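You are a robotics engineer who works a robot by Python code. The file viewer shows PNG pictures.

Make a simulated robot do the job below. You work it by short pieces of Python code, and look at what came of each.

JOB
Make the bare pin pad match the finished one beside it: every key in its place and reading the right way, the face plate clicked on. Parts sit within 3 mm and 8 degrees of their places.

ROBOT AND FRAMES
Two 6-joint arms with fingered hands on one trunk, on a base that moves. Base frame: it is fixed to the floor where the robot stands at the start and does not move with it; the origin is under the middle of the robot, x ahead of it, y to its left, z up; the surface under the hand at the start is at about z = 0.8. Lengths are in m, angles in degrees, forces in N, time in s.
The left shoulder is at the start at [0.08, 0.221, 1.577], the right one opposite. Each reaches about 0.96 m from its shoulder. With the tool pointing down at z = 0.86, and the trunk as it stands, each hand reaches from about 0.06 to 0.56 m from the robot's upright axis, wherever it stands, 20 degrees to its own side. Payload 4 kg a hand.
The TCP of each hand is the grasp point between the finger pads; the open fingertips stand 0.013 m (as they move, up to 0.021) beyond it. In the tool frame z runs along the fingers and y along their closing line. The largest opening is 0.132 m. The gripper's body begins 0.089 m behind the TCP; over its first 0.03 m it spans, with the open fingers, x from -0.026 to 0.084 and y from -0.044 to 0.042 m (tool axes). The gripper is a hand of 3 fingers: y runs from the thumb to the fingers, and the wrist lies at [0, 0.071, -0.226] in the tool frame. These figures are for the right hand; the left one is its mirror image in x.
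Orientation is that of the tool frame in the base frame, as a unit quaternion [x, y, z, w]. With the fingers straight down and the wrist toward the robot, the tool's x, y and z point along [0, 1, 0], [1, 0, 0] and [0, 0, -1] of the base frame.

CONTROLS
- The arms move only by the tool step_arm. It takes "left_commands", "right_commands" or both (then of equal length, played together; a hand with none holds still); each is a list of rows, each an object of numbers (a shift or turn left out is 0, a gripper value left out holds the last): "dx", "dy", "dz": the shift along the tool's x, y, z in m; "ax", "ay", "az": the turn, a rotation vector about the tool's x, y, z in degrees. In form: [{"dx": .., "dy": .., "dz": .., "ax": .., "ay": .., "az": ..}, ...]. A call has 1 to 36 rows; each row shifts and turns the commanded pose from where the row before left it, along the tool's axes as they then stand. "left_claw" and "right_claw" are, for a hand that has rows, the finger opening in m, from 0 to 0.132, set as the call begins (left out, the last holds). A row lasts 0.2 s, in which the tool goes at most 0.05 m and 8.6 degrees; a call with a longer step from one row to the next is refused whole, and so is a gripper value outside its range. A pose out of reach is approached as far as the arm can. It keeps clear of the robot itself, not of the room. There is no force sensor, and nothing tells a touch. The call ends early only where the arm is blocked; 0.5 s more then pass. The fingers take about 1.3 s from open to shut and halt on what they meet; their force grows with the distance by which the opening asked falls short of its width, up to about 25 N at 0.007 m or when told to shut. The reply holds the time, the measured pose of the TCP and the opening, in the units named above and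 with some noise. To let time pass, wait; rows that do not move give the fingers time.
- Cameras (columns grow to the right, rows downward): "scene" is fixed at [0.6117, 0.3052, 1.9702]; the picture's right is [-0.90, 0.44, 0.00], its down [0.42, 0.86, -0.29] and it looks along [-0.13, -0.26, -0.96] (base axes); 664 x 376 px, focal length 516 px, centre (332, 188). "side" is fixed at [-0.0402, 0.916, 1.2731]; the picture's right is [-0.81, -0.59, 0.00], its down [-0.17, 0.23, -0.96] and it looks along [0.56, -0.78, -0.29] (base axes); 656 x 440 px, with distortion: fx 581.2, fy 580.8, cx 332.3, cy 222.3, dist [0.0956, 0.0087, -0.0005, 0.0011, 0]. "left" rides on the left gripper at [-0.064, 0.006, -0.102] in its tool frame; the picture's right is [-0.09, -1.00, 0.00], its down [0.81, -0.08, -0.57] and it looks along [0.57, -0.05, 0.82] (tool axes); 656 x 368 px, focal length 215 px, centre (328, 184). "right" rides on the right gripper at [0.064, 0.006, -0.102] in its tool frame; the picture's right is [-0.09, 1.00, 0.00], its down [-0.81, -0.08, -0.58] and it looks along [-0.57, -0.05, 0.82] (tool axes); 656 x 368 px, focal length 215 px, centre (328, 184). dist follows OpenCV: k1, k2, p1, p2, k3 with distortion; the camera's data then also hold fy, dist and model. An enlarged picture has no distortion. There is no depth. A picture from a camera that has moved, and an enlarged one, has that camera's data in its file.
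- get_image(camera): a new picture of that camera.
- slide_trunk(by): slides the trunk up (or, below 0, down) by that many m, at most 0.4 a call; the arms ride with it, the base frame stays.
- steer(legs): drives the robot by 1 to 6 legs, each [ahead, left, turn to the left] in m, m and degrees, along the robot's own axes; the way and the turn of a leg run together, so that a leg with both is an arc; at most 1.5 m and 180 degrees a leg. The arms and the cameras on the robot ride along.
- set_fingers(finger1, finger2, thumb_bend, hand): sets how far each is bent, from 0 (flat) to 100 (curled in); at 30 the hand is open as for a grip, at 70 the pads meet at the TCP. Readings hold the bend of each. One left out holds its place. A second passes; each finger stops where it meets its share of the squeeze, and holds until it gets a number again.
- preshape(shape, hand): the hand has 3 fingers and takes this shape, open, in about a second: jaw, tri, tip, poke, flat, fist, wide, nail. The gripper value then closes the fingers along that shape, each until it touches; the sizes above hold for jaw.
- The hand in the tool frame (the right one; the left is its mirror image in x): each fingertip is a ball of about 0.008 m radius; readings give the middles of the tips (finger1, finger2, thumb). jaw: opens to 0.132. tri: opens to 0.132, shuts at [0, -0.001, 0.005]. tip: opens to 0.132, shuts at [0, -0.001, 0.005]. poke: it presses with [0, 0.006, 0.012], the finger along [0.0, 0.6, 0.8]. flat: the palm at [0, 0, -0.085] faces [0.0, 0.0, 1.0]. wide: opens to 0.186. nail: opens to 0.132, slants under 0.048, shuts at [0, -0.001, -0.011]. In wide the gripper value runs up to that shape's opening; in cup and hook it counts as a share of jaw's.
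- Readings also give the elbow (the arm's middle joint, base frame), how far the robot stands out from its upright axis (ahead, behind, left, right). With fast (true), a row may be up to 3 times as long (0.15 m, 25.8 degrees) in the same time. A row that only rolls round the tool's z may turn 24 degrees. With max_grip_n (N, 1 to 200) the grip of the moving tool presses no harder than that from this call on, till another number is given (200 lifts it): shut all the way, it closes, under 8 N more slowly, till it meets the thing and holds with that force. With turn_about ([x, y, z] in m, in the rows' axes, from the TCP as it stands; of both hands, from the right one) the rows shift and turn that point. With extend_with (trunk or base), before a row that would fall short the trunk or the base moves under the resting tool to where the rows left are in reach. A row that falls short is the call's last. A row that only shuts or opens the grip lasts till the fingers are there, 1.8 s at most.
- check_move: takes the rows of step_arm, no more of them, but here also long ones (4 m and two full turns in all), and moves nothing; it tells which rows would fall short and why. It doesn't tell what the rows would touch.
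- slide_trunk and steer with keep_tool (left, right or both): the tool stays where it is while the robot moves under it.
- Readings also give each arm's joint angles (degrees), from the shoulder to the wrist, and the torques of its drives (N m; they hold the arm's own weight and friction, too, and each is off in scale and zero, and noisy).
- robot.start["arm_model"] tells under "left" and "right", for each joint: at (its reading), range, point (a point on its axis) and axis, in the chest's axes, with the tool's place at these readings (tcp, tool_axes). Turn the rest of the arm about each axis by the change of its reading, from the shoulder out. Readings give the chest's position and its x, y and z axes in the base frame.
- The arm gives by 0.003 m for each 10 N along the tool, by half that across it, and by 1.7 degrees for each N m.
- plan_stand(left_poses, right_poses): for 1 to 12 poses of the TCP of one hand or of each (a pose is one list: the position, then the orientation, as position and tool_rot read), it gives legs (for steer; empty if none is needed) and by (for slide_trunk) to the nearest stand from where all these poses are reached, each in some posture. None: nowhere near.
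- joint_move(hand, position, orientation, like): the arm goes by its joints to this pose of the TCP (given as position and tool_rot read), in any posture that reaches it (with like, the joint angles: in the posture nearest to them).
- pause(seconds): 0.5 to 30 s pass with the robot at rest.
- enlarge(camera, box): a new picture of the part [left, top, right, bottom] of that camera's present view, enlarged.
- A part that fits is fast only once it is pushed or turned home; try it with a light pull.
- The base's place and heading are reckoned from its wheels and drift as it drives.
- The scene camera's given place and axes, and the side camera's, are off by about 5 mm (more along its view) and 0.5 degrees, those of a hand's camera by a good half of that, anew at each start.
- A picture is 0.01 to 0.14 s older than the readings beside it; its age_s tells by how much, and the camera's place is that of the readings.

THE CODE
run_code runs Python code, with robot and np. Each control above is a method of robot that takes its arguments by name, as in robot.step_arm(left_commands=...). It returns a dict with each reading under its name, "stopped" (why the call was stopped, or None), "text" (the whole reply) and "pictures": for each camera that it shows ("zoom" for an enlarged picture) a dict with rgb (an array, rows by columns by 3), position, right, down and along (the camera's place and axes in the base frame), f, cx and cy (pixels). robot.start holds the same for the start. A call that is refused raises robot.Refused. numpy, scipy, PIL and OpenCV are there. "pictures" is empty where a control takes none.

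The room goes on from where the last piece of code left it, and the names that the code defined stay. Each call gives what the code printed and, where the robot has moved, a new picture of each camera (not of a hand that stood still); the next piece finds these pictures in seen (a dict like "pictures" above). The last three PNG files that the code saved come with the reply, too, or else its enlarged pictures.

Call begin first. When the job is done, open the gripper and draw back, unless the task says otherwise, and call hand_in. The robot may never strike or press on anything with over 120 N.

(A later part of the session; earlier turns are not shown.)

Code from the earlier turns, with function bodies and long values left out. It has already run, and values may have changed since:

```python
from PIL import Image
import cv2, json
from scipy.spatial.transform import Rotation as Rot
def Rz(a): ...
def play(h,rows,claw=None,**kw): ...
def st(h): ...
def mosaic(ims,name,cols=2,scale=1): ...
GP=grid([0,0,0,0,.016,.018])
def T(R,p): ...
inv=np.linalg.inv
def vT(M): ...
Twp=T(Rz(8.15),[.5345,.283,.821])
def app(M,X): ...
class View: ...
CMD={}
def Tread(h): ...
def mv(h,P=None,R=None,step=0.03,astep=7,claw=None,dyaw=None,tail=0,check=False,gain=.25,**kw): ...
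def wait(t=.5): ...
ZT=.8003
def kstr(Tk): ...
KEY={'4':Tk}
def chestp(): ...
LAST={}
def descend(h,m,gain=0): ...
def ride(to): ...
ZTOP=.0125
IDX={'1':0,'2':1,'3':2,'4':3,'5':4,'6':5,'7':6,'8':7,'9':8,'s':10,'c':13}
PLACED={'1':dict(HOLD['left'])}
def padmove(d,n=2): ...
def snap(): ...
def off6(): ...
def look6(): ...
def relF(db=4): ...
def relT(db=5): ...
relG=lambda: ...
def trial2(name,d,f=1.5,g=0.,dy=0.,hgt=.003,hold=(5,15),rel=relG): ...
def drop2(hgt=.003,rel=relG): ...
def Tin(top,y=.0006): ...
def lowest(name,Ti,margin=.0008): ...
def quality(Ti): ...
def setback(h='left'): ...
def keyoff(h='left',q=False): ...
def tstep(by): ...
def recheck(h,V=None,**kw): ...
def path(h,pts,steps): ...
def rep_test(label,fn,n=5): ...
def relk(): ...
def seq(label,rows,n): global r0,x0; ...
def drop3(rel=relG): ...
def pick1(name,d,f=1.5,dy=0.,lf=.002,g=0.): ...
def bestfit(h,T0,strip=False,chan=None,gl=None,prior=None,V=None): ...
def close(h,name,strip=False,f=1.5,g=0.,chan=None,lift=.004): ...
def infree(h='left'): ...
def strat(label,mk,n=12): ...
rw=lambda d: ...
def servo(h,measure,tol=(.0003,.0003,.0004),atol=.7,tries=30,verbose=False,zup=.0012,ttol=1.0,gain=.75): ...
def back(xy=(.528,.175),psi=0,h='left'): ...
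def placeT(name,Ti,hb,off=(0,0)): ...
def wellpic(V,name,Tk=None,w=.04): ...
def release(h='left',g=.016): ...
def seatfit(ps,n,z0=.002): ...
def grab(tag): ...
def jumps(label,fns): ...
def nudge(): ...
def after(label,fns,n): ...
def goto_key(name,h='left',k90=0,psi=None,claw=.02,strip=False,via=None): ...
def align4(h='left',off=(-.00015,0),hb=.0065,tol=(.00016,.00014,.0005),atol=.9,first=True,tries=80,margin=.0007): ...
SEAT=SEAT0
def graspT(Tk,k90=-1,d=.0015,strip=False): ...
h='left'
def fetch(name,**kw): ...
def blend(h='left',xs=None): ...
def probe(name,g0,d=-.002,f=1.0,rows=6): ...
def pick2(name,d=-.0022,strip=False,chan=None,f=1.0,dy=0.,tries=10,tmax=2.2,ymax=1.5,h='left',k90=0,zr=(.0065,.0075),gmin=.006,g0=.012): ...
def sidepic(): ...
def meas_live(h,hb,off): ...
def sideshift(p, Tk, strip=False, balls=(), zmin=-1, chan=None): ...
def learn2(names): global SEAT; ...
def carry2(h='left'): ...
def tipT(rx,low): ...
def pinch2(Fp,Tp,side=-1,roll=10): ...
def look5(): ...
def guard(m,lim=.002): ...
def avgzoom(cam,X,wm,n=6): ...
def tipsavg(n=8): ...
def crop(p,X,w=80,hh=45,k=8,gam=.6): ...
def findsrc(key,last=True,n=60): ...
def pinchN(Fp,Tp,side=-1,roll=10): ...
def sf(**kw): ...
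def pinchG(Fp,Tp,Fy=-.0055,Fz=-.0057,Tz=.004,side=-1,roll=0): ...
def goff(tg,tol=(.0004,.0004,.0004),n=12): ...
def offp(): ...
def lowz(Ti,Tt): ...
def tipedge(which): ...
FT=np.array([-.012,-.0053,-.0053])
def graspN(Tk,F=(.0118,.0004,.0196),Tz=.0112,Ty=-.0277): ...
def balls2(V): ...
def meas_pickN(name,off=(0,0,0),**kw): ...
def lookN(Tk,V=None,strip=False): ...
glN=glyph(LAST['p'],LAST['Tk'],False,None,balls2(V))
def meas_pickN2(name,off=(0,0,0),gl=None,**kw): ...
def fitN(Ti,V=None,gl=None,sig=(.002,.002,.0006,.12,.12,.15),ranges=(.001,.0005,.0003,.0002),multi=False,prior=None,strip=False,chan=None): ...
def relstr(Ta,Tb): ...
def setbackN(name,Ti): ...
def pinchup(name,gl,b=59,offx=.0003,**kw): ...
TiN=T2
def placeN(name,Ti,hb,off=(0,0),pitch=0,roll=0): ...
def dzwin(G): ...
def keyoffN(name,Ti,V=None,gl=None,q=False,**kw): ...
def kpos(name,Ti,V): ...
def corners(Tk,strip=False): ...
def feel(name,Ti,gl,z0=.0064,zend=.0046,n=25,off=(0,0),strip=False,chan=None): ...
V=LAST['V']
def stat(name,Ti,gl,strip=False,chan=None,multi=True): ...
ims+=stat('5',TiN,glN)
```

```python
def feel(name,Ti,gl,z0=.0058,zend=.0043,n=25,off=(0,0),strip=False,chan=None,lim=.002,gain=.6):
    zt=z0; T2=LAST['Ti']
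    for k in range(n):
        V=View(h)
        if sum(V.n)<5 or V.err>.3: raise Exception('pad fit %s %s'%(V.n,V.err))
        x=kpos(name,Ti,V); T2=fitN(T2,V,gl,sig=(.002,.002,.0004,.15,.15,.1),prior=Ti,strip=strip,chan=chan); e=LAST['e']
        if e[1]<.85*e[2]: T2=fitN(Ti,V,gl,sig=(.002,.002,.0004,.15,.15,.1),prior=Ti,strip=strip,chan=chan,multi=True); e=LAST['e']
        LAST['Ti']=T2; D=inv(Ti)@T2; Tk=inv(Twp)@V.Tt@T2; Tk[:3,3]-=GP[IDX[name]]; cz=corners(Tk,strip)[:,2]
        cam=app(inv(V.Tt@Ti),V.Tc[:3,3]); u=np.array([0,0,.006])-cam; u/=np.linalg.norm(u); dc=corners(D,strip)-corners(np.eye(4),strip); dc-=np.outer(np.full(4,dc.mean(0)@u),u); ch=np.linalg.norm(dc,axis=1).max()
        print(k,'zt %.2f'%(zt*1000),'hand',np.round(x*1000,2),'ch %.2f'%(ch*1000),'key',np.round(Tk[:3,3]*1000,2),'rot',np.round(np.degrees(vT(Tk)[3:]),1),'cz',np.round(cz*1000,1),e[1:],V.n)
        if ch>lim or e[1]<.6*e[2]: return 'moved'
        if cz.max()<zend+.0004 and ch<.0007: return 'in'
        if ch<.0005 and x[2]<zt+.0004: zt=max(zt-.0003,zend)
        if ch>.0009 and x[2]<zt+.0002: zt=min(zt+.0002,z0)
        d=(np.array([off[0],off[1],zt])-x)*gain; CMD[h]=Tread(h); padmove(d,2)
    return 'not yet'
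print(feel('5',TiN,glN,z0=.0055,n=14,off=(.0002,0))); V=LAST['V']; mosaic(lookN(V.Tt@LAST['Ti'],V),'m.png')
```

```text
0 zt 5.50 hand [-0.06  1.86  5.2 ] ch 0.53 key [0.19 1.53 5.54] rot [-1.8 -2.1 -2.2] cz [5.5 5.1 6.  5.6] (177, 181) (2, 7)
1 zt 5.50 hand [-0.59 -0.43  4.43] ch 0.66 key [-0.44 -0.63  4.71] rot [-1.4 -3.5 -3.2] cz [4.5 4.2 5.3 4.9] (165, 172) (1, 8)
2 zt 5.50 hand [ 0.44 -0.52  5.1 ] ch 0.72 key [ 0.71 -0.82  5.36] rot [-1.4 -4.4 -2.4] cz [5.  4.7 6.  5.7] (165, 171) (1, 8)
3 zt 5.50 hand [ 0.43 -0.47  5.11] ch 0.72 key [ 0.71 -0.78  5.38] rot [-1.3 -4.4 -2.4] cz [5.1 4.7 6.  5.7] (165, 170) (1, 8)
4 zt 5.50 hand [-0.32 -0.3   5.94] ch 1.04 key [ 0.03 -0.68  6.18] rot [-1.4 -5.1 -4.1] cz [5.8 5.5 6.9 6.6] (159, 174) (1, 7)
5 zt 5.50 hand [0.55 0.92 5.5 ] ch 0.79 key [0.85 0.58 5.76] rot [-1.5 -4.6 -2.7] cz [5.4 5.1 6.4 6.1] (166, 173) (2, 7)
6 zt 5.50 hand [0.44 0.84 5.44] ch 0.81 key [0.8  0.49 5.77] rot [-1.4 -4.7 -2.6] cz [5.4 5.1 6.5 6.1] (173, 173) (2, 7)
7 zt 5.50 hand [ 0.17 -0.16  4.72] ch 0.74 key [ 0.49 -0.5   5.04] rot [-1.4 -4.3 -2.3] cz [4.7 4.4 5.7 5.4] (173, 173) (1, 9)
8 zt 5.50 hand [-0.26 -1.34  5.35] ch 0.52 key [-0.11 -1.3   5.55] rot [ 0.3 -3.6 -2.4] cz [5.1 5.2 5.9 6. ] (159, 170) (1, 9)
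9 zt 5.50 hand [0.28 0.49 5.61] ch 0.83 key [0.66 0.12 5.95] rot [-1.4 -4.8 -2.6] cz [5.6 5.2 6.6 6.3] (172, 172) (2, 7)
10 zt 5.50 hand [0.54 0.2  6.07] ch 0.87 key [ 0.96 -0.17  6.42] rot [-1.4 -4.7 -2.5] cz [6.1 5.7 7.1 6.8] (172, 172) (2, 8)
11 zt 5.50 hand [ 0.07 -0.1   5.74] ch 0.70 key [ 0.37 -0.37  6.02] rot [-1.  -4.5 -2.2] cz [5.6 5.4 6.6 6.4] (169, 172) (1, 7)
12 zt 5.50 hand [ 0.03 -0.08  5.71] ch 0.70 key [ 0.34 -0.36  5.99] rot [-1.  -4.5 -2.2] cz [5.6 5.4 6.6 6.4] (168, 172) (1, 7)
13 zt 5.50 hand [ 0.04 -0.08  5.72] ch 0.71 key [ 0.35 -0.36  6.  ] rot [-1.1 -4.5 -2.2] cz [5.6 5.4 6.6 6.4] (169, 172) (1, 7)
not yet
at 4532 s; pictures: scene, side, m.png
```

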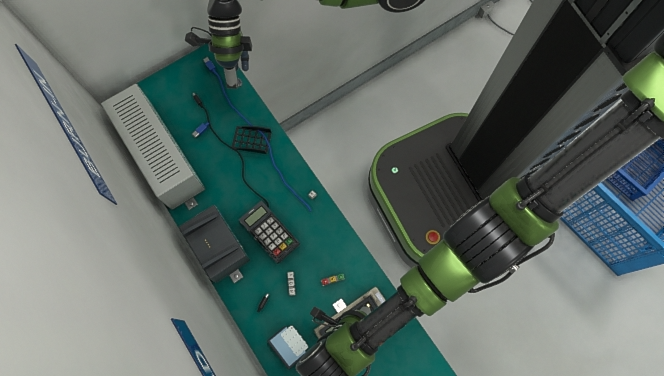

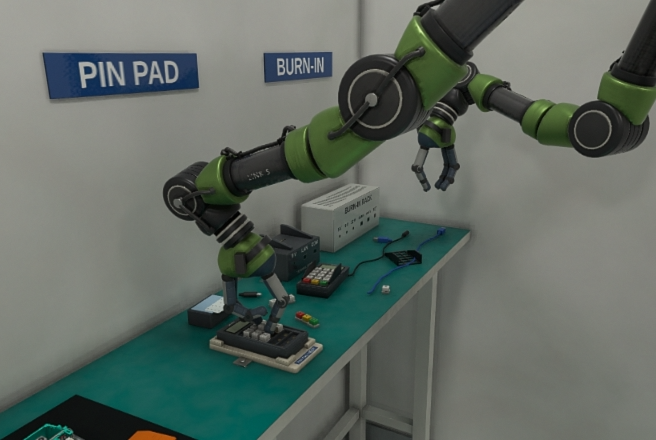

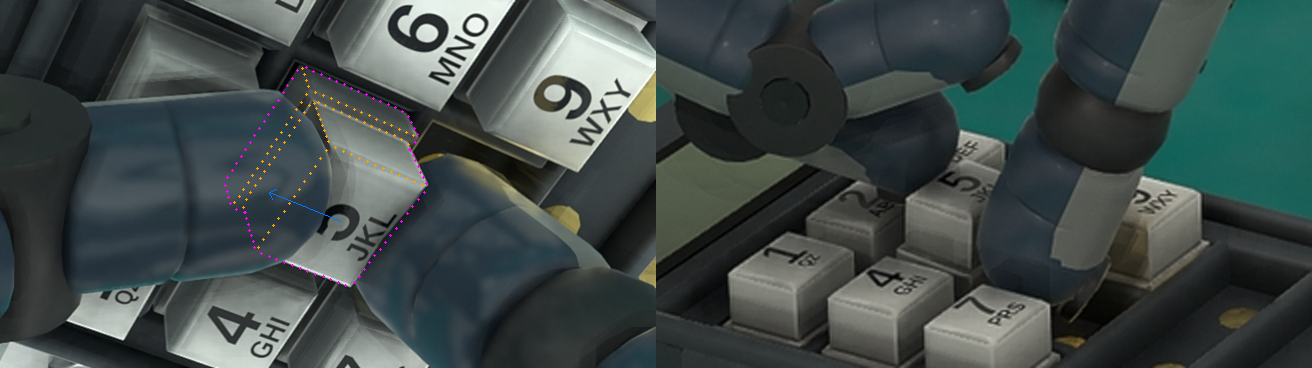

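```python
CMD[h]=Tread(h); padmove([0,0,.003],2)
Ts=[fitN(LAST['Ti'],gl=glN,sig=(.002,.002,.0003,.15,.15,.1),prior=TiN,multi=True) for i in range(2)]; print(relstr(Ts[0],TiN),relstr(Ts[1],TiN),LAST['e']); TiN0=TiN; TiN=Ts[1]; LAST['Ti']=TiN
print('finger in key frame',app(inv(TiN),FT)*1000)
G=placeN('5',TiN,.0075,pitch=-3.5); print(dzwin(G),chestp()[2]-G[2,3])
def mN(name,Ti,hb,off=(0,0),**kw):
    def m():
        V=View(h); LAST['V']=V
        if sum(V.n)<5 or V.err>.3: raise Exception('pad fit')
        G=placeN(name,Ti,hb,off,**kw); c=Ti[:3,3]; G[:3,3]+=G[:3,:3]@c-V.Tt[:3,:3]@c; return V.Tt,G
    return m
print(servo(h,mN('5',TiN,.008,pitch=-3.5),tol=(.0006,.0006,.0008),atol=.4,ttol=.6,tries=12)); Tk=keyoffN('5',TiN,gl=glN); st(h)
print(feel('5',TiN,glN,z0=.0056,zend=.0040,n=16,off=(.0001,0))); V=LAST['V']; mosaic(lookN(V.Tt@LAST['Ti'],V),'m.png')
```

```text
top [-0.35  0.    0.2 ] bot [ 0.37 -0.33  0.23] rot [-1.5 -3.4 -2.5] top [-0.35  0.    0.2 ] bot [ 0.37 -0.33  0.22] rot [-1.5 -3.4 -2.5] (0.021, 167, 170)
finger in key frame [13.9051 -2.249  17.1031]
(np.float64(0.635), np.float64(0.65)) 0.6477185679721296
True
off well [ 0.51 -0.17  8.79] yaw 0.1 tilt [-3.7 -0.5] | in hand top [ 0.31 -0.26  0.44] bot [ 0.29 -0.17  0.45] rot [0.5 0.1 0.2] (0.021, 176, 180) (1, 7) 0.15
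left [0.5615 0.2962 0.8419] yaw 31.77 z [-0.0948  0.0186 -0.9953] gap 0.0115 q [11.0, 38.5, 0.0, 30.9, 12.4, -111.7, 22.2] chest [0.0049, -0.0011, 1.4893] t 4536.3
0 zt 5.60 hand [ 0.25 -0.01  8.33] ch 0.05 key [ 0.41 -0.12  8.61] rot [ 0.2 -3.8 -0. ] cz [8.2 8.2 9.  9.1] (174, 177) (1, 7)
1 zt 5.60 hand [ 0.64 -0.36  6.92] ch 0.10 key [ 0.73 -0.45  7.16] rot [ 0.3 -3.5  0.1] cz [6.7 6.8 7.5 7.6] (176, 177) (1, 7)
2 zt 5.60 hand [-0.66  0.47  6.83] ch 0.07 key [-0.51  0.39  7.09] rot [ 0.4 -3.7  0. ] cz [6.6 6.7 7.5 7.6] (174, 177) (1, 7)
3 zt 5.60 hand [0.14 0.97 6.21] ch 0.12 key [0.21 0.9  6.43] rot [ 0.3 -3.4  0.1] cz [6.  6.1 6.8 6.8] (175, 176) (1, 7)
4 zt 5.60 hand [0.18 0.88 5.32] ch 0.07 key [0.32 0.79 5.6 ] rot [ 0.3 -3.6  0.1] cz [5.2 5.2 6.  6. ] (176, 177) (1, 7)
5 zt 5.30 hand [ 0.86 -0.35  4.44] ch 0.41 key [ 0.8  -0.27  4.71] rot [ 0.6 -2.6 -0.7] cz [4.4 4.5 4.9 5.1] (174, 175) (1, 9)
6 zt 5.00 hand [-0.97  0.15  5.9 ] ch 0.07 key [-0.85  0.07  6.16] rot [ 0.3 -3.7  0.1] cz [5.7 5.8 6.5 6.6] (175, 177) (1, 7)
7 zt 5.00 hand [ 0.32 -0.5   4.35] ch 0.71 key [ 0.05 -0.27  4.64] rot [ 0.8 -1.6 -0.9] cz [4.4 4.6 4.7 4.9] (174, 174) (1, 8)
8 zt 5.00 hand [-0.23 -0.38  4.89] ch 0.17 key [-0.14 -0.5   5.13] rot [-0.  -3.6 -0.9] cz [4.7 4.7 5.5 5.5] (170, 179) (1, 8)
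9 zt 4.70 hand [ 0.31 -0.35  4.01] ch 0.74 key [-0.03 -0.2   4.39] rot [-0.  -1.9 -0.9] cz [4.2 4.2 4.6 4.6] (173, 176) (1, 8)
10 zt 4.70 hand [ 0.03 -0.1   4.05] ch 0.48 key [ 0.08 -0.33  4.56] rot [-1.6 -3.6 -1.5] cz [4.4 4.  5.2 4.8] (179, 179) (1, 7)
11 zt 4.40 hand [0.13 1.02 4.44] ch 0.15 key [0.13 0.99 4.71] rot [ 0.1 -3.8 -0. ] cz [4.3 4.3 5.1 5.1] (167, 173) (1, 8)
12 zt 4.10 hand [0.14 0.   3.78] ch 0.37 key [ 0.3  -0.01  4.11] rot [ 0.6 -4.3 -1.5] cz [3.5 3.7 4.5 4.7] (167, 175) (1, 9)
13 zt 4.00 hand [ 1.06 -0.84  5.28] ch 0.27 key [ 1.03 -0.79  5.54] rot [ 0.5 -3.5  0.2] cz [5.1 5.2 5.9 6. ] (175, 175) (1, 8)
14 zt 4.00 hand [-0.34 -0.01  4.84] ch 0.30 key [-0.43  0.06  5.04] rot [ 0.7 -3.4  0.1] cz [4.6 4.8 5.3 5.5] (155, 177) (1, 7)
15 zt 4.00 hand [ 0.27 -0.09  4.16] ch 0.33 key [ 0.4  -0.25  4.54] rot [-0.7 -4.2 -1.5] cz [4.2 4.  5.1 4.9] (168, 175) (1, 9)
not yet
at 4556 s; pictures: scene, side, m.png
```

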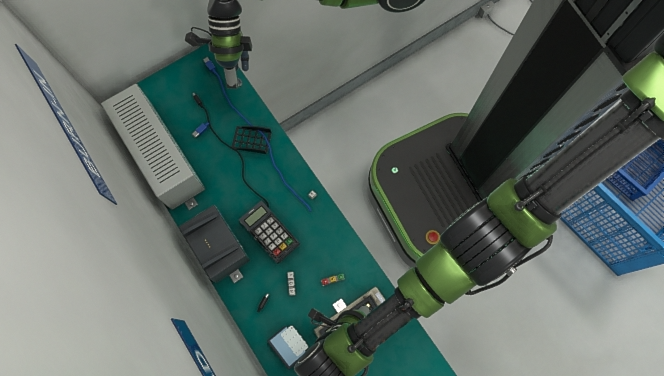

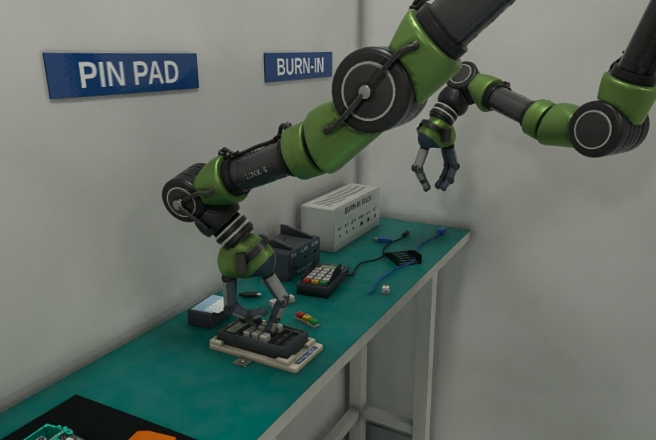

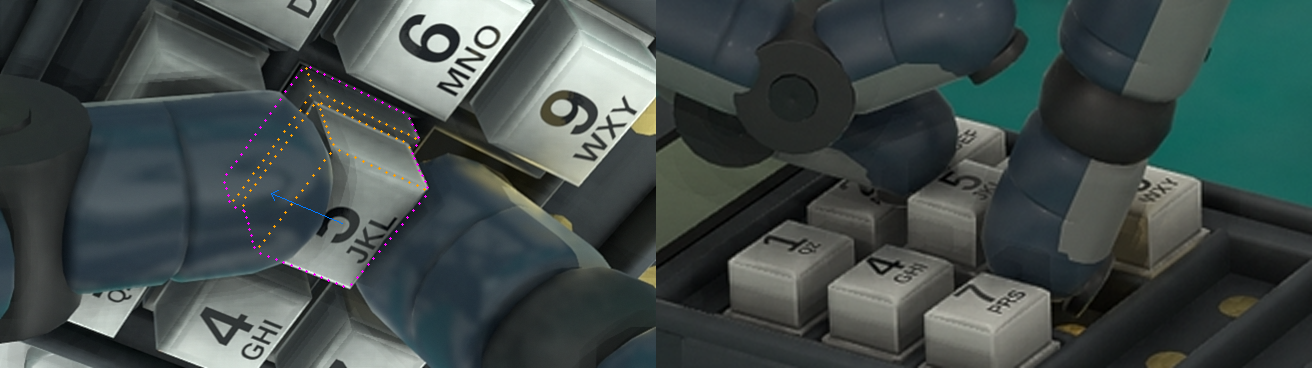

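```python
print(SEAT,ZTOP,list(PLACED.keys()),[k for k in PLACED['4']])
pS=avgzoom('side',app(Twp,[.010,.004,.012]),.05,6); a,f=crop(pS,app(Twp,[.010,.004,.012]),260,160,5,.7)
def drawtop(a,f,Tk,col,z=.0123,hx=.0055,hy=.0065):
    u=f(app(Tk,np.array([[hx,hy,z],[hx,-hy,z],[-hx,-hy,z],[-hx,hy,z]]))); cv2.polylines(a,[np.round(u*16).astype(np.int32)],True,col,1,cv2.LINE_AA,4)
for n in '1234679': drawtop(a,f,Twp@T(np.eye(3),GP[IDX[n]]+[0,0,.01338-.0123]),(255,0,0))
drawtop(a,f,V.Tt@LAST['Ti'],(0,255,0)); Image.fromarray(a).save('a.png')
```

```text
0.001 0.0125 ['1', '4', '3', '6', '7', '9', '2'] ['name', 'Ti', 'Ti0', 'gl', 'strip', 'chan']
at 4556 s; pictures: a.png
```

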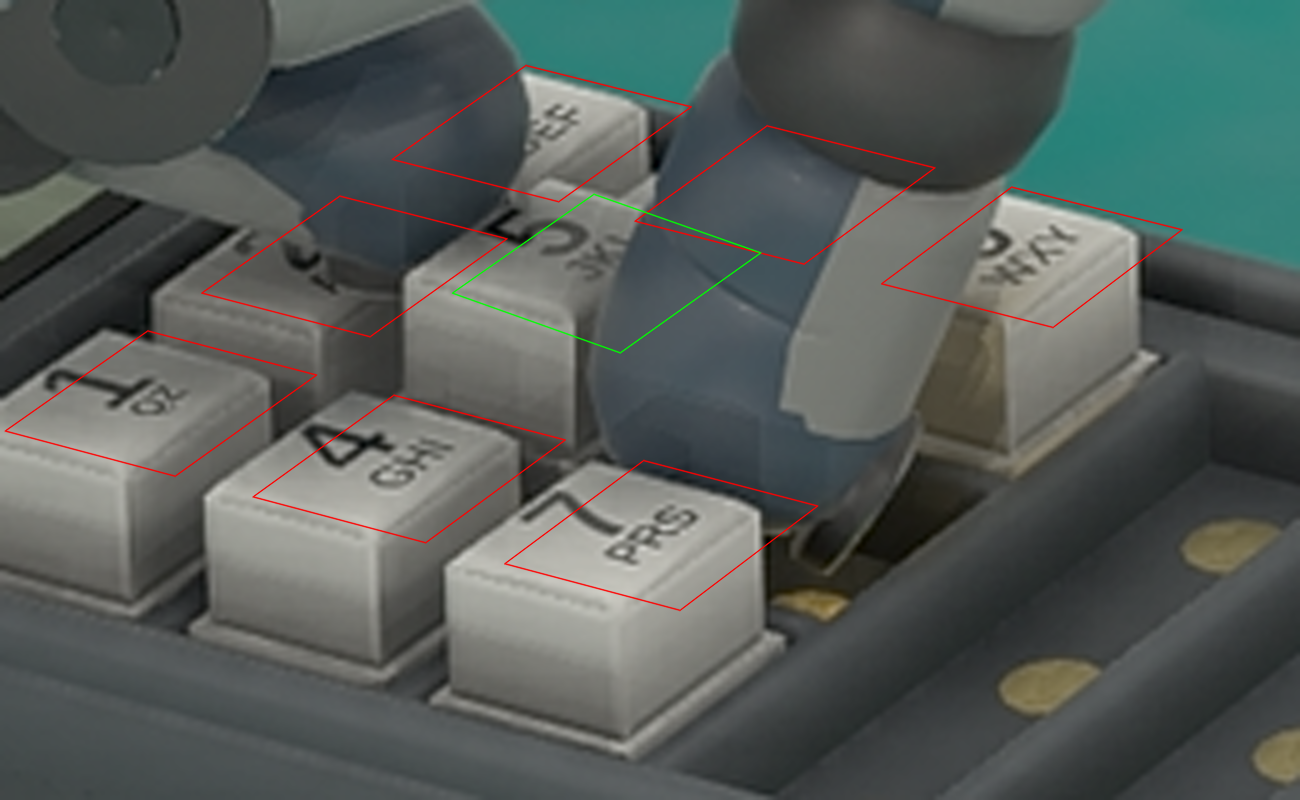

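```python
V=View(h); camk=app(inv(V.Tt),V.Tc[:3,3]); TiC=fitN(LAST['Ti'],V,glN,sig=(.002,.002,.0004,.15,.15,.1),prior=TiN)
u=camk-app(TiC,[0,0,.01]); u/=np.linalg.norm(u); TiT=TiN.copy(); TiT[:3,3]+=u*(.00094+(TiC[:3,3]-TiN[:3,3])@u); print(relstr(TiT,TiN),'finger in key',app(inv(TiT),FT)*1000)
def centre(name,Ti,gl,tg,tol=(.00025,.00025),zr=(.0045,.0055),n=40,gain=.6,strip=False,chan=None,lim=.002,chm=.00045):
    T2=Ti; ok=0; tg=np.array(tg)
    for k in range(n):
        V=View(h)
        if sum(V.n)<5 or V.err>.3: raise Exception('pad fit %s %s'%(V.n,V.err))
        x=kpos(name,Ti,V); kw=dict(sig=(.002,.002,.00005,.15,.15,.1),prior=Ti,strip=strip,chan=chan); T2=fitN(T2,V,gl,**kw); e=LAST['e']
        if e[1]<.85*e[2]: T2=fitN(Ti,V,gl,multi=True,**kw); e=LAST['e']
        LAST['Ti']=T2; D=inv(Ti)@T2; Tk=inv(Twp)@V.Tt@T2; Tk[:3,3]-=GP[IDX[name]]; cz=corners(Tk,strip)[:,2]
        ch=np.linalg.norm(corners(D,strip)-corners(np.eye(4),strip),axis=1).max()
        print(k,'hand',np.round(x*1000,2),'ch %.2f'%(ch*1000),'key',np.round(Tk[:3,3]*1000,2),'rot',np.round(np.degrees(vT(Tk)[3:]),1),'cz',np.round(cz*1000,1),e[1:])
        if ch>lim or e[1]<.6*e[2]: return 'moved'
        if np.all(np.abs(x-tg)[:2]<tol) and zr[0]<x[2]<zr[1] and ch<chm:
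            ok+=1
            if ok==2: return 'ready'
            play(h,[{}]*3); wait(); continue
        ok=0; CMD[h]=Tread(h); d=(tg-x)*gain
        if np.abs(d).max()<.00015: d*=1.8
        padmove(d,2)
    return 'not yet'
print(centre('5',TiT,glN,(.0001,0,.0053),zr=(.0046,.0056),n=30)); V=LAST['V']; mosaic(lookN(V.Tt@LAST['Ti'],V),'m.png')
```

```text
top [ 0.87 -0.75  1.42] bot [ 0.87 -0.75  1.42] rot [-0.  0. -0.] finger in key [13.0339 -1.5038 15.6783]
0 hand [ 0.68 -0.51  5.35] ch 0.41 key [ 0.74 -0.6   5.36] rot [-1.4 -4.7 -1.7] cz [5.  4.7 6.  5.7] (195, 201)
1 hand [ 1.09 -0.24  5.21] ch 1.03 key [ 1.35 -0.65  5.27] rot [-2.3 -7.7 -2.8] cz [4.7 4.2 6.4 5.9] (184, 187)
2 hand [ 0.78 -0.22  5.83] ch 0.60 key [ 0.98 -0.16  5.86] rot [ 1.  -0.2  0.1] cz [5.7 6.  5.8 6. ] (204, 223)
3 hand [ 0.42 -0.86  5.22] ch 2.14 key [ 2.43 -0.4   5.38] rot [-0.7 -8.   0.1] cz [4.6 4.4 6.4 6.2] (196, 212)
moved
at 4562 s; pictures: scene, side, m.png
```

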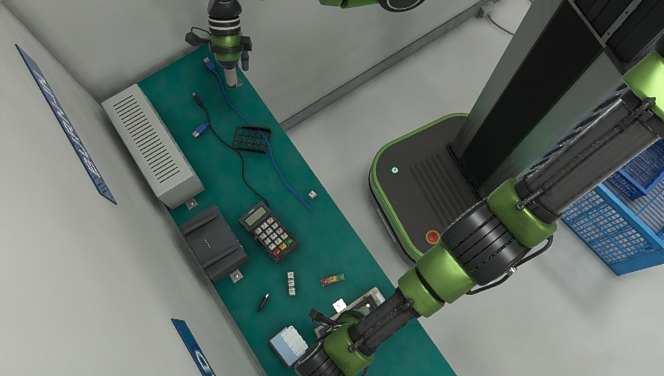

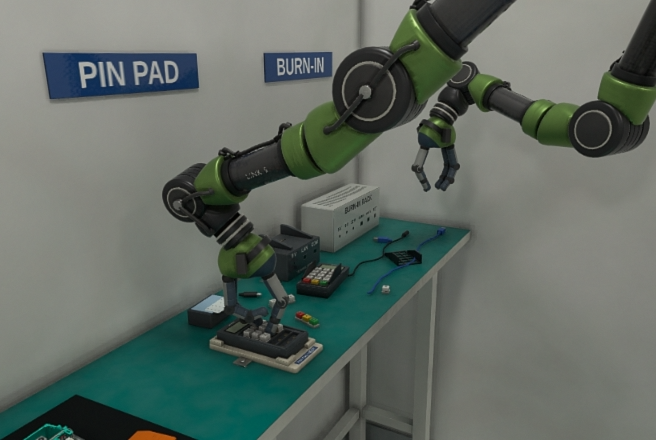

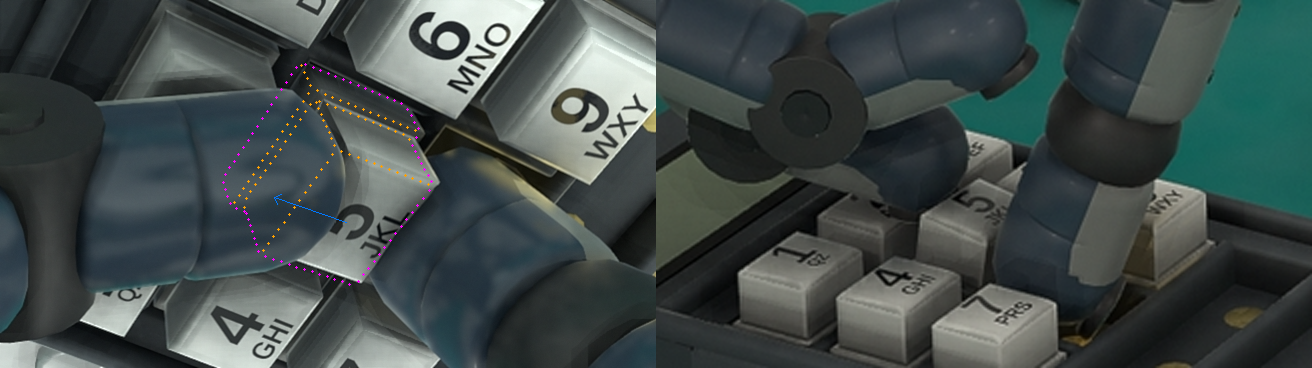

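```python
CMD[h]=Tread(h); padmove([0,0,.004],4); ride(chestp()[2]+.022); wait()
TiN=fitN(TiN,gl=glN,multi=True,sig=(.002,.002,.0006,.15,.15,.1)); print(relstr(TiN,TiT),LAST['e']); V=LAST['V']; ims=lookN(V.Tt@TiN,V)
Gm=T(Rz(8)@Rot.from_rotvec([0,np.radians(-2),0]).as_matrix(),[.528,.376,ZT])@inv(TiN); print(Gm[:3,3],dzwin(Gm),chestp()[2]-Tread(h)[2,3]); mosaic(ims,'m.png')
```

```text
top [-2.25  0.13 -1.05] bot [-1.37  0.06 -1.02] rot [-0.3 -4.1 -1.8] (0.01, 96, 137)
[0.5399 0.3899 0.8117] None 0.6470999999999999
at 4566 s; pictures: scene, right, left, side, m.png
```

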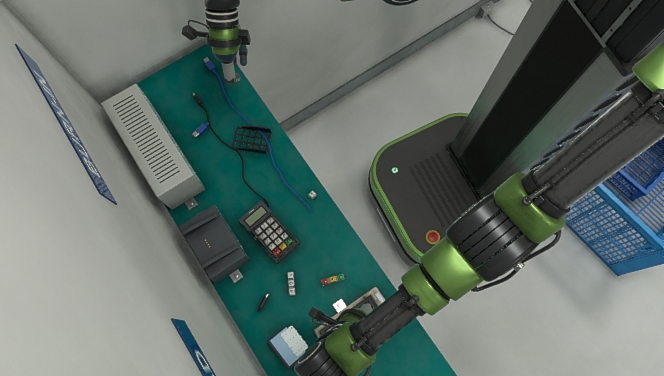

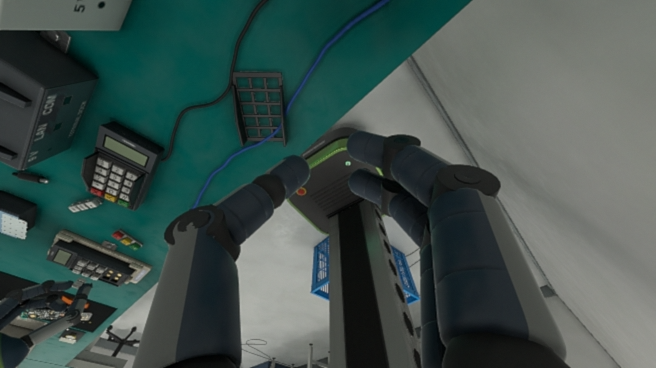

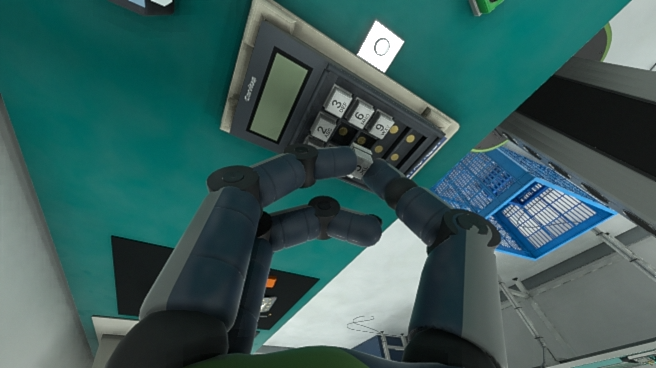

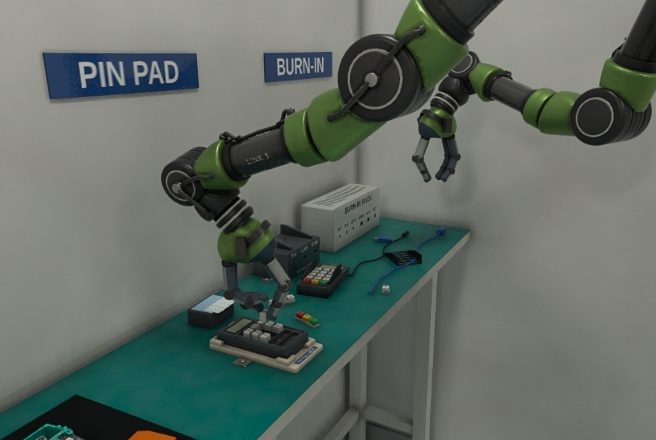

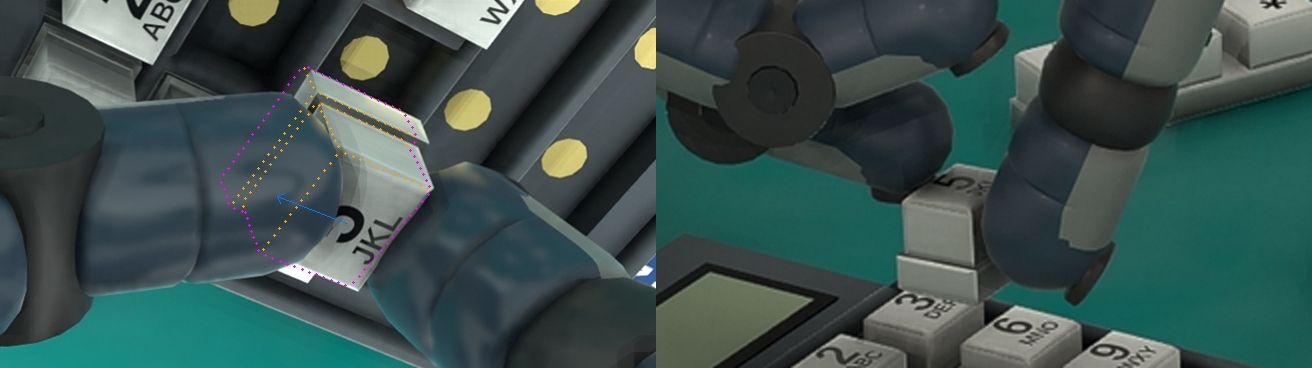

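```python
def fitNwide(Ti,gl,strip=False,chan=None):
    V=View(h,False); best=None
    for dx in (0,-.001,.001):
      for dy in (0,-.0008,.0008):
        T2=fitN(Ti@T(np.eye(3),[dx,dy,0]),V,gl,sig=(.003,.003,.0004,.15,.15,.15),strip=strip,chan=chan); e=LAST['e']; sc=e[1]/e[2]-2*e[0]
        if best is None or sc>best[0]: best=(sc,T2,dict(LAST))
    LAST.update(best[2]); return best[1]
TiN=fitNwide(TiT,glN); print(relstr(TiN,TiT),LAST['e'],kstr(LAST['Tk']))
CMD[h]=Tread(h); mv(h,[.533,.386,chestp()[2]-.645],step=.008,gain=0,check=True); wait()
V=View(h,False); d=lowz(TiN,V.Tt)-ZT; print(d); ride(chestp()[2]-d+.004); wait(); TiN=fitN(TiN,gl=glN); print(LAST['e']); ims=lookN(LAST['Tk'])
setbackN('5',TiN); ims+=lookN(KEY['5']); mosaic(ims,'m.png'); st(h)
```

```text
top [-1.58 -0.45 -0.14] bot [-2.94 -0.26 -0.06] rot [1.  6.3 2.1] (0.02, 155, 166) [546.2  283.23 851.87] yaw 10.2 tilt [ 2.9 -0.4]
0.05175981997498158
(0.008, 49, 159)
set back [525.94 373.62 800.3 ] yaw 11.5 tilt [ 0. -0.] (0.018, 135, 136)
left [0.5373 0.386  0.8146] yaw 31.88 z [-0.0976  0.0178 -0.9951] gap 0.0155 q [20.4, 39.7, 0.0, 28.1, 5.4, -111.6, 12.6] chest [0.0028, -0.0, 1.4649] t 4576.1
at 4576 s; pictures: scene, right, left, side, m.png
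```

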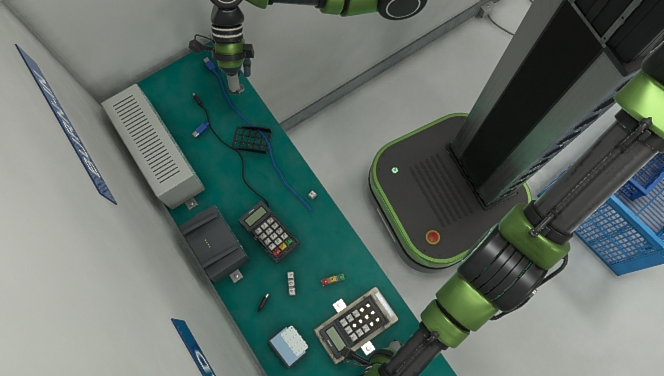

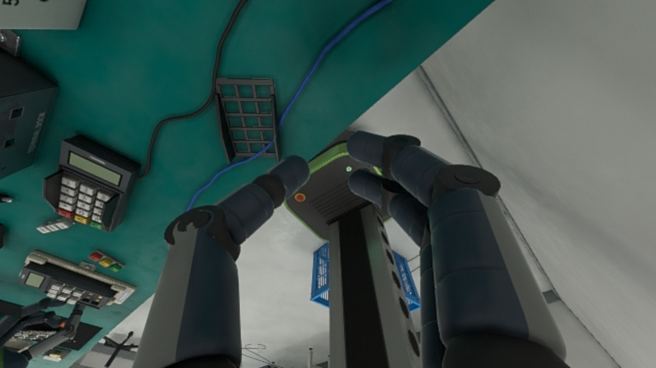

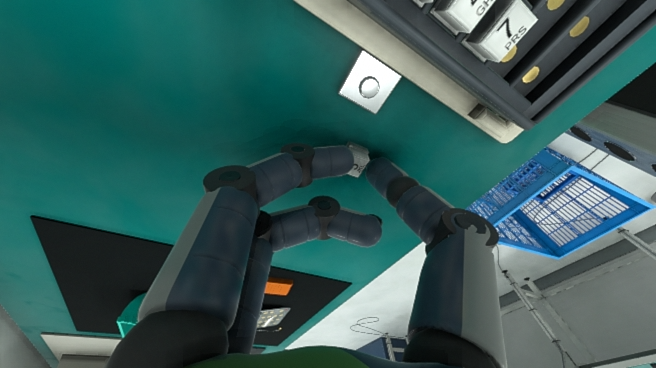

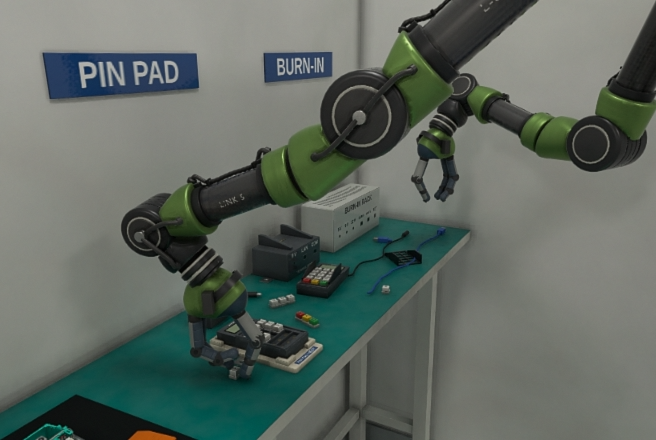

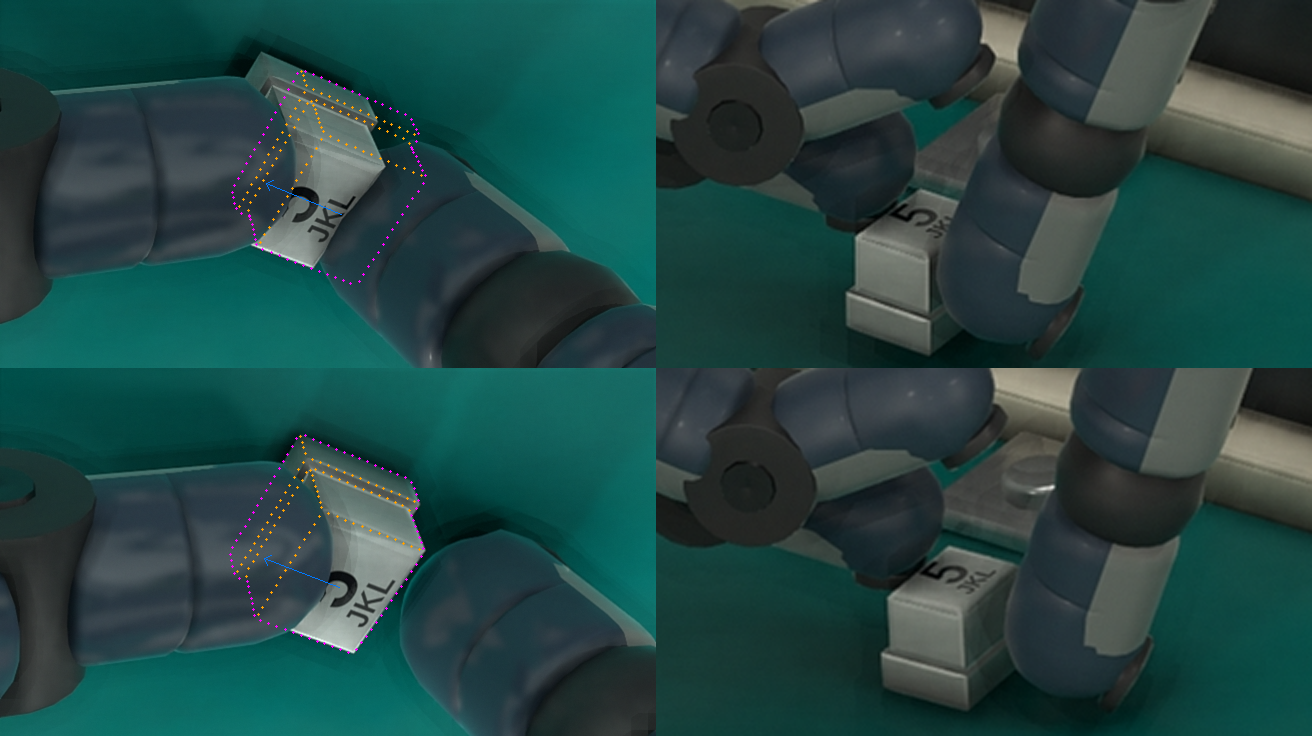

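```python
sf(finger1=77); sf(finger1=78); GK=dict(F=(.0131,-.0021,.0204),Tz=.0118,Ty=-.029)
def creep(name,gl,offs,**kw):
    for ox in offs:
        m=meas_pickN2(name,(ox,0,0),gl,**kw); ok=servo(h,m,tol=(.0003,.0003,.0003),tries=40); Ta,Tg_=m(); print(ox,ok,np.round(app(inv(LAST['Tk'])@Ta,FT)*1000,2),LAST['e'])
creep('5',glN,(.0008,),**GK); st(h)
p=avgzoom('side',app(KEY['5'],[0,0,.01]),.05,4); a,f=crop(p,app(KEY['5'],[0,0,.011]),180,110,7,.7); Image.fromarray(a).save('a.png'); mosaic(lookN(KEY['5']),'m.png')
```

```text
0.0008 False [14.47 -2.63 20.27] (0.02, 260, 260)
left [0.5371 0.3862 0.8145] yaw 33.80 z [-0.026  -0.002  -0.9997] gap 0.0161 q [21.6, 34.0, 0.0, 39.5, 8.2, -113.8, 13.0] chest [0.0045, 0.0004, 1.4649] t 4622.8
at 4623 s; pictures: scene, left, side, a.png, m.png
```

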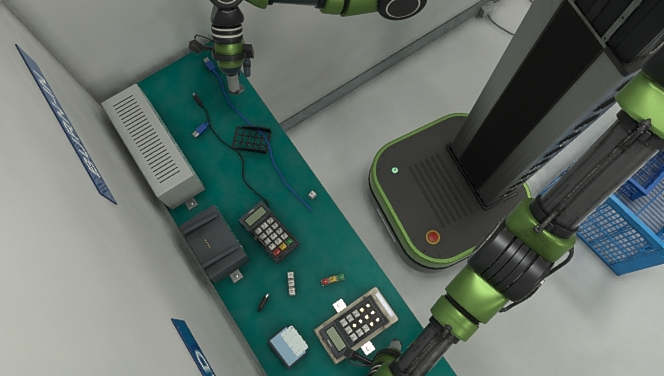

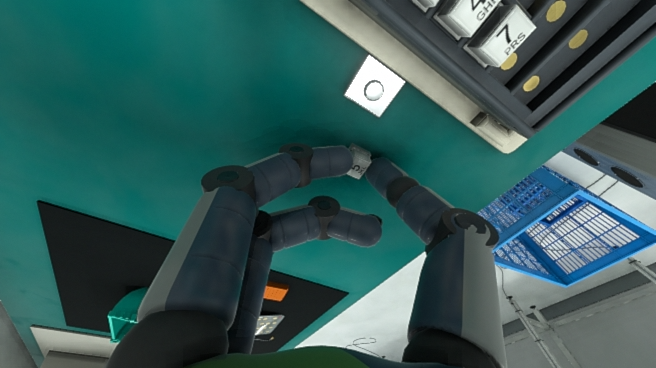

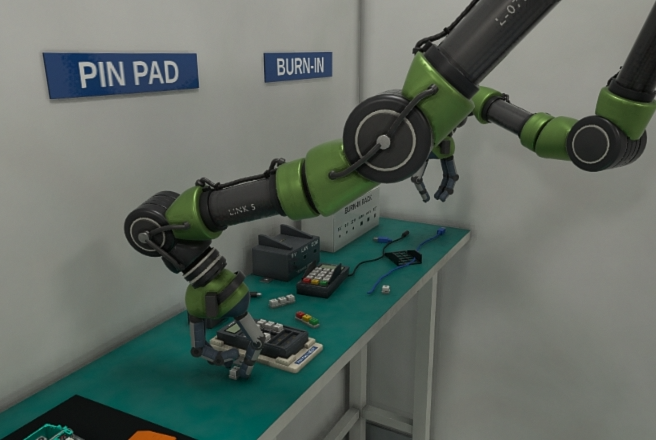

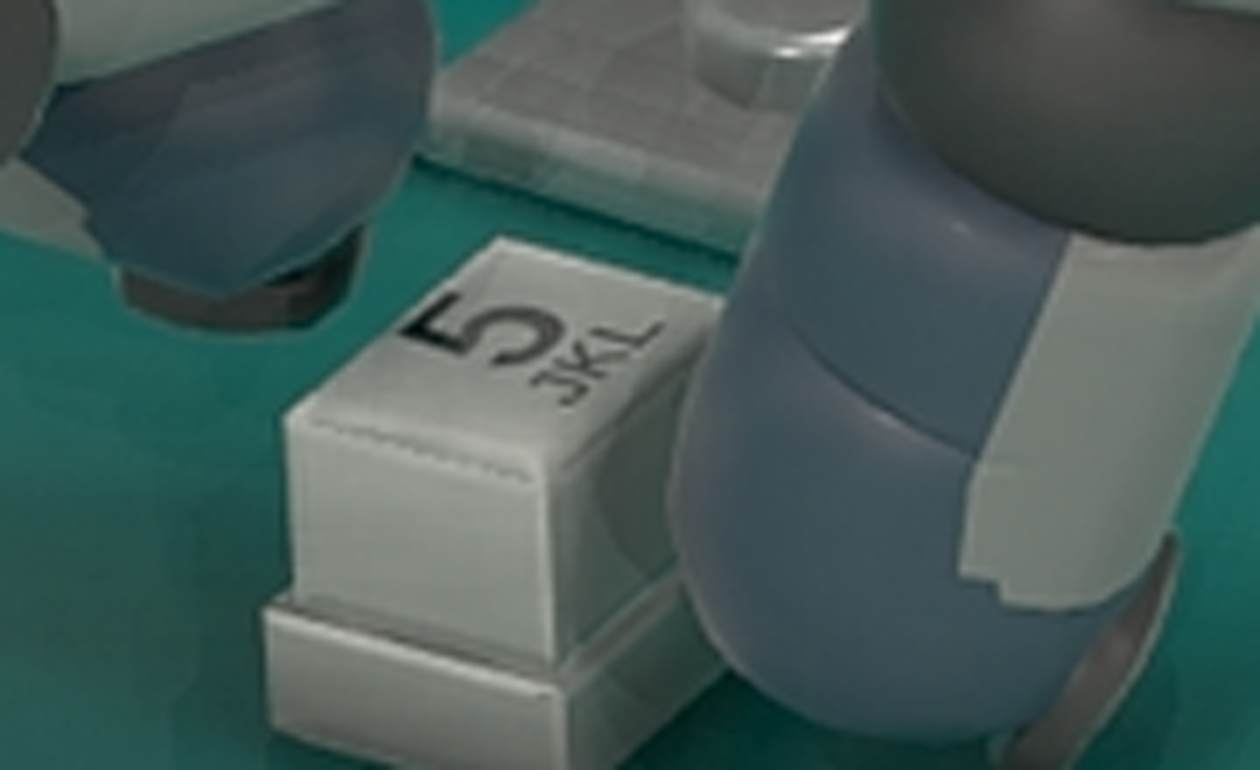

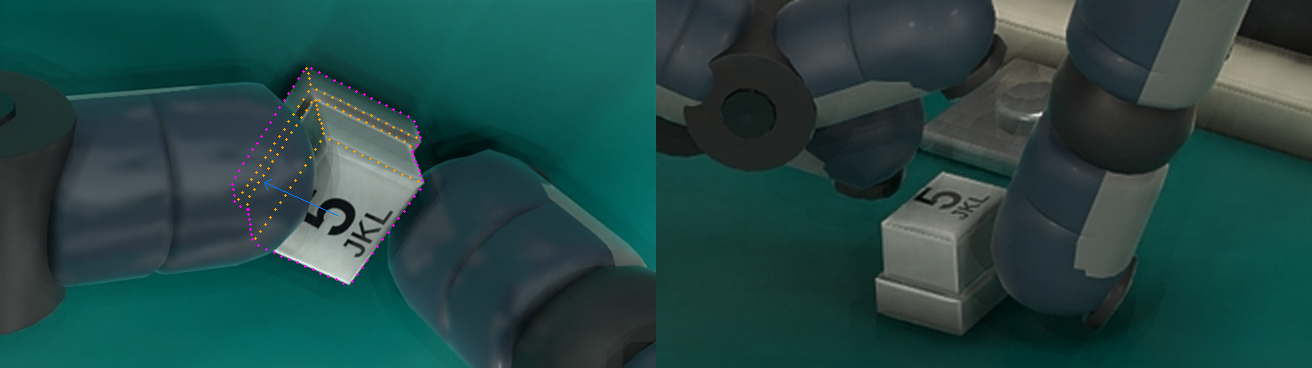

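```python
ride(chestp()[2]+.010); wait(); CMD[h]=Tread(h); descend(h,meas_pickN2('5',(.001,0,.004),glN,**GK)); descend(h,meas_pickN2('5',(.001,0,.0005),glN,**GK)); st(h)
def creep(name,gl,offs,n=4,**kw):
    for ox in offs:
        m=meas_pickN2(name,(ox,0,0),gl,**kw)
        for k in range(n):
            servo(h,m,tol=(.0001,.0001,.0001),tries=2); print(ox,np.round(app(inv(LAST['Tk'])@LAST['V'].Tt,FT)*1000,2))
creep('5',glN,(.0003,-.0003,-.0008),n=3,**GK); mosaic(lookN(KEY['5']),'m.png')
```

```text
left [0.5363 0.386  0.8157] yaw 33.80 z [-0.026  -0.002  -0.9997] gap 0.0161 q [21.7, 34.6, 0.0, 37.2, 8.0, -112.1, 12.6] chest [0.0048, 0.0008, 1.4713] t 4627.3
0.0003 [12.99 -1.97 20.67]
0.0003 [14.08 -1.74 20.21]
0.0003 [14.18 -1.71 20.22]
-0.0003 [12.83 -2.71 20.  ]
-0.0003 [13.38 -2.05 20.09]
-0.0003 [12.46 -1.38 20.57]
-0.0008 [13.71 -2.63 20.72]
-0.0008 [12.03 -3.14 20.55]
   tilted 2.9 (0.01, 232, 233)
-0.0008 [11.46 -1.61 20.38]
at 4637 s; pictures: scene, right, left, side, m.png
```

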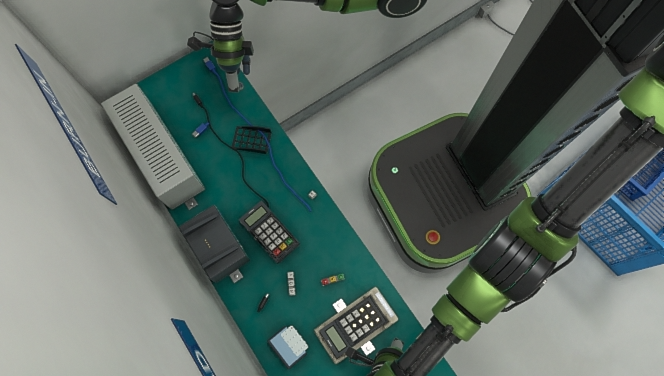

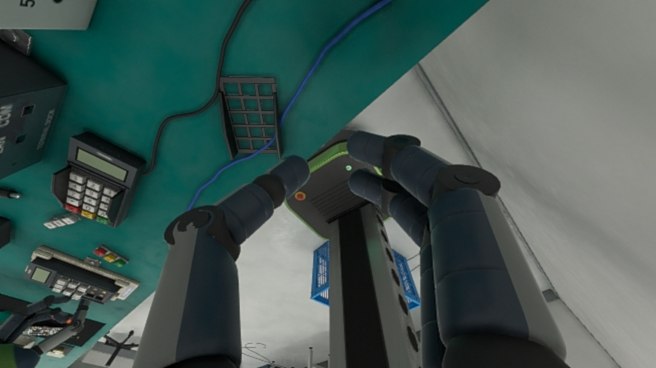

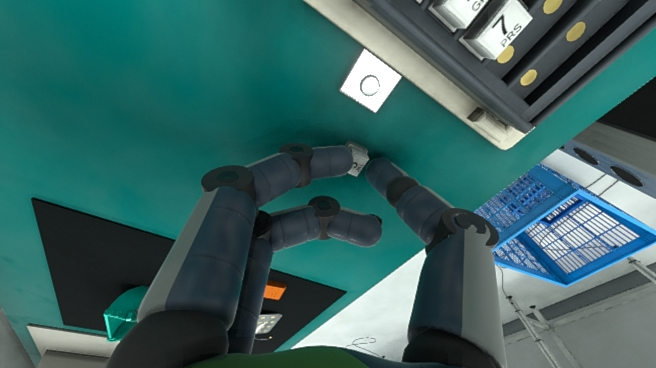

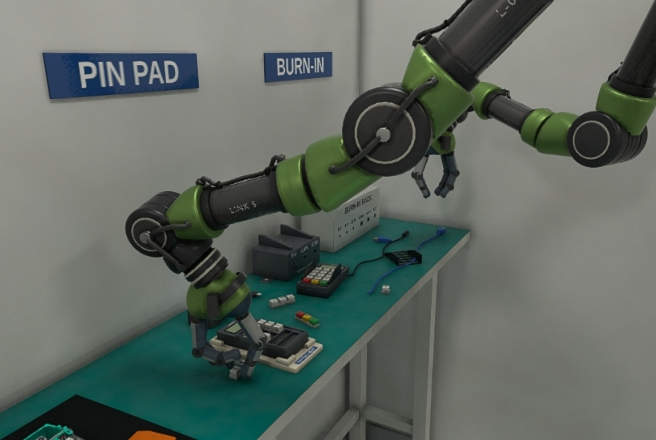

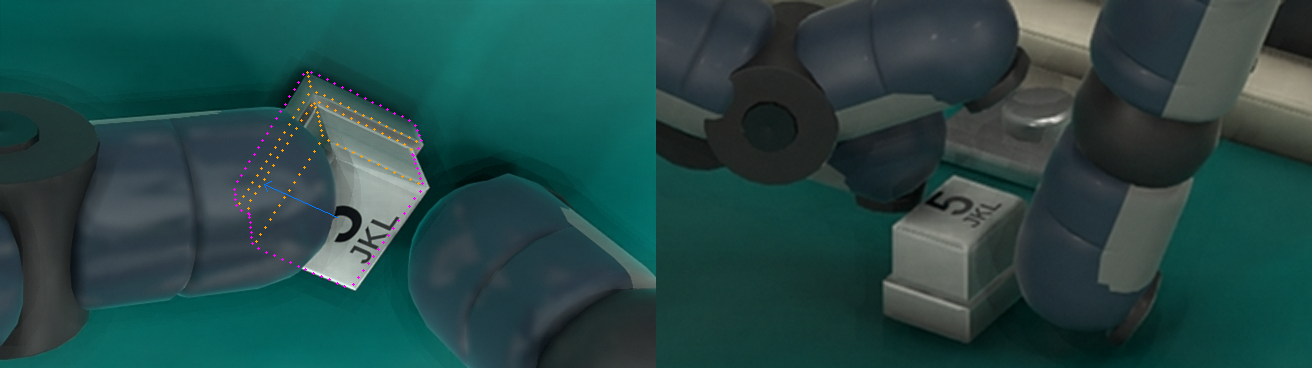

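```python
GK=dict(F=(.0121,-.0021,.0203),Tz=.0118,Ty=-.028)
Ti0,TiN=pinchup('5',glN,59.6,offx=.0003,**GK); V=LAST['V']; mosaic(lookN(V.Tt@TiN,V),'m.png'); st(h); Tg=V.Tt@TiN; print(kstr(Tg))
p=avgzoom('side',app(Tg,[0,0,.01]),.05,4); a,f=crop(p,app(Tg,[0,0,.011]),180,110,7,.7); Image.fromarray(a).save('a.png')
```

```text
tilted 2.9 (0.011, 232, 233)
   tilted -2.6 (0.01, 169, 171)
   tilted -7.5 (0.014, 166, 167)
   tilted -8.6 (0.019, 190, 191)
   tilted -10.7 (0.025, 183, 184)
   tilted -9.2 (0.011, 191, 193)
   tilted -2.7 (0.02, 209, 256)
   tilted -2.9 (0.016, 184, 185)
   tilted -10.6 (0.012, 166, 167)
   tilted -9.1 (0.018, 198, 199)
   tilted -3.8 (0.024, 207, 208)
   tilted -3.0 (0.023, 215, 216)
before [-0.57  0.28 -0.65] (0.038, 208, 222)
held top [-0.48 -0.59  0.1 ] bot [1.04 0.77 0.27] rot [ 6.5 -7.  -2.6] (0.026, 93, 150) finger in key frame [13.2  0.1 18.1]
left [0.5335 0.3877 0.8175] yaw 34.31 z [-0.0297 -0.0092 -0.9995] gap 0.0103 q [22.0, 34.3, 0.0, 37.7, 8.4, -112.8, 12.8] chest [0.0048, 0.0009, 1.4713] t 4666.1
[524.67 375.5  802.76] yaw 7.7 tilt [-5.7 -7.7]
at 4666 s; pictures: scene, left, side, m.png, a.png
```

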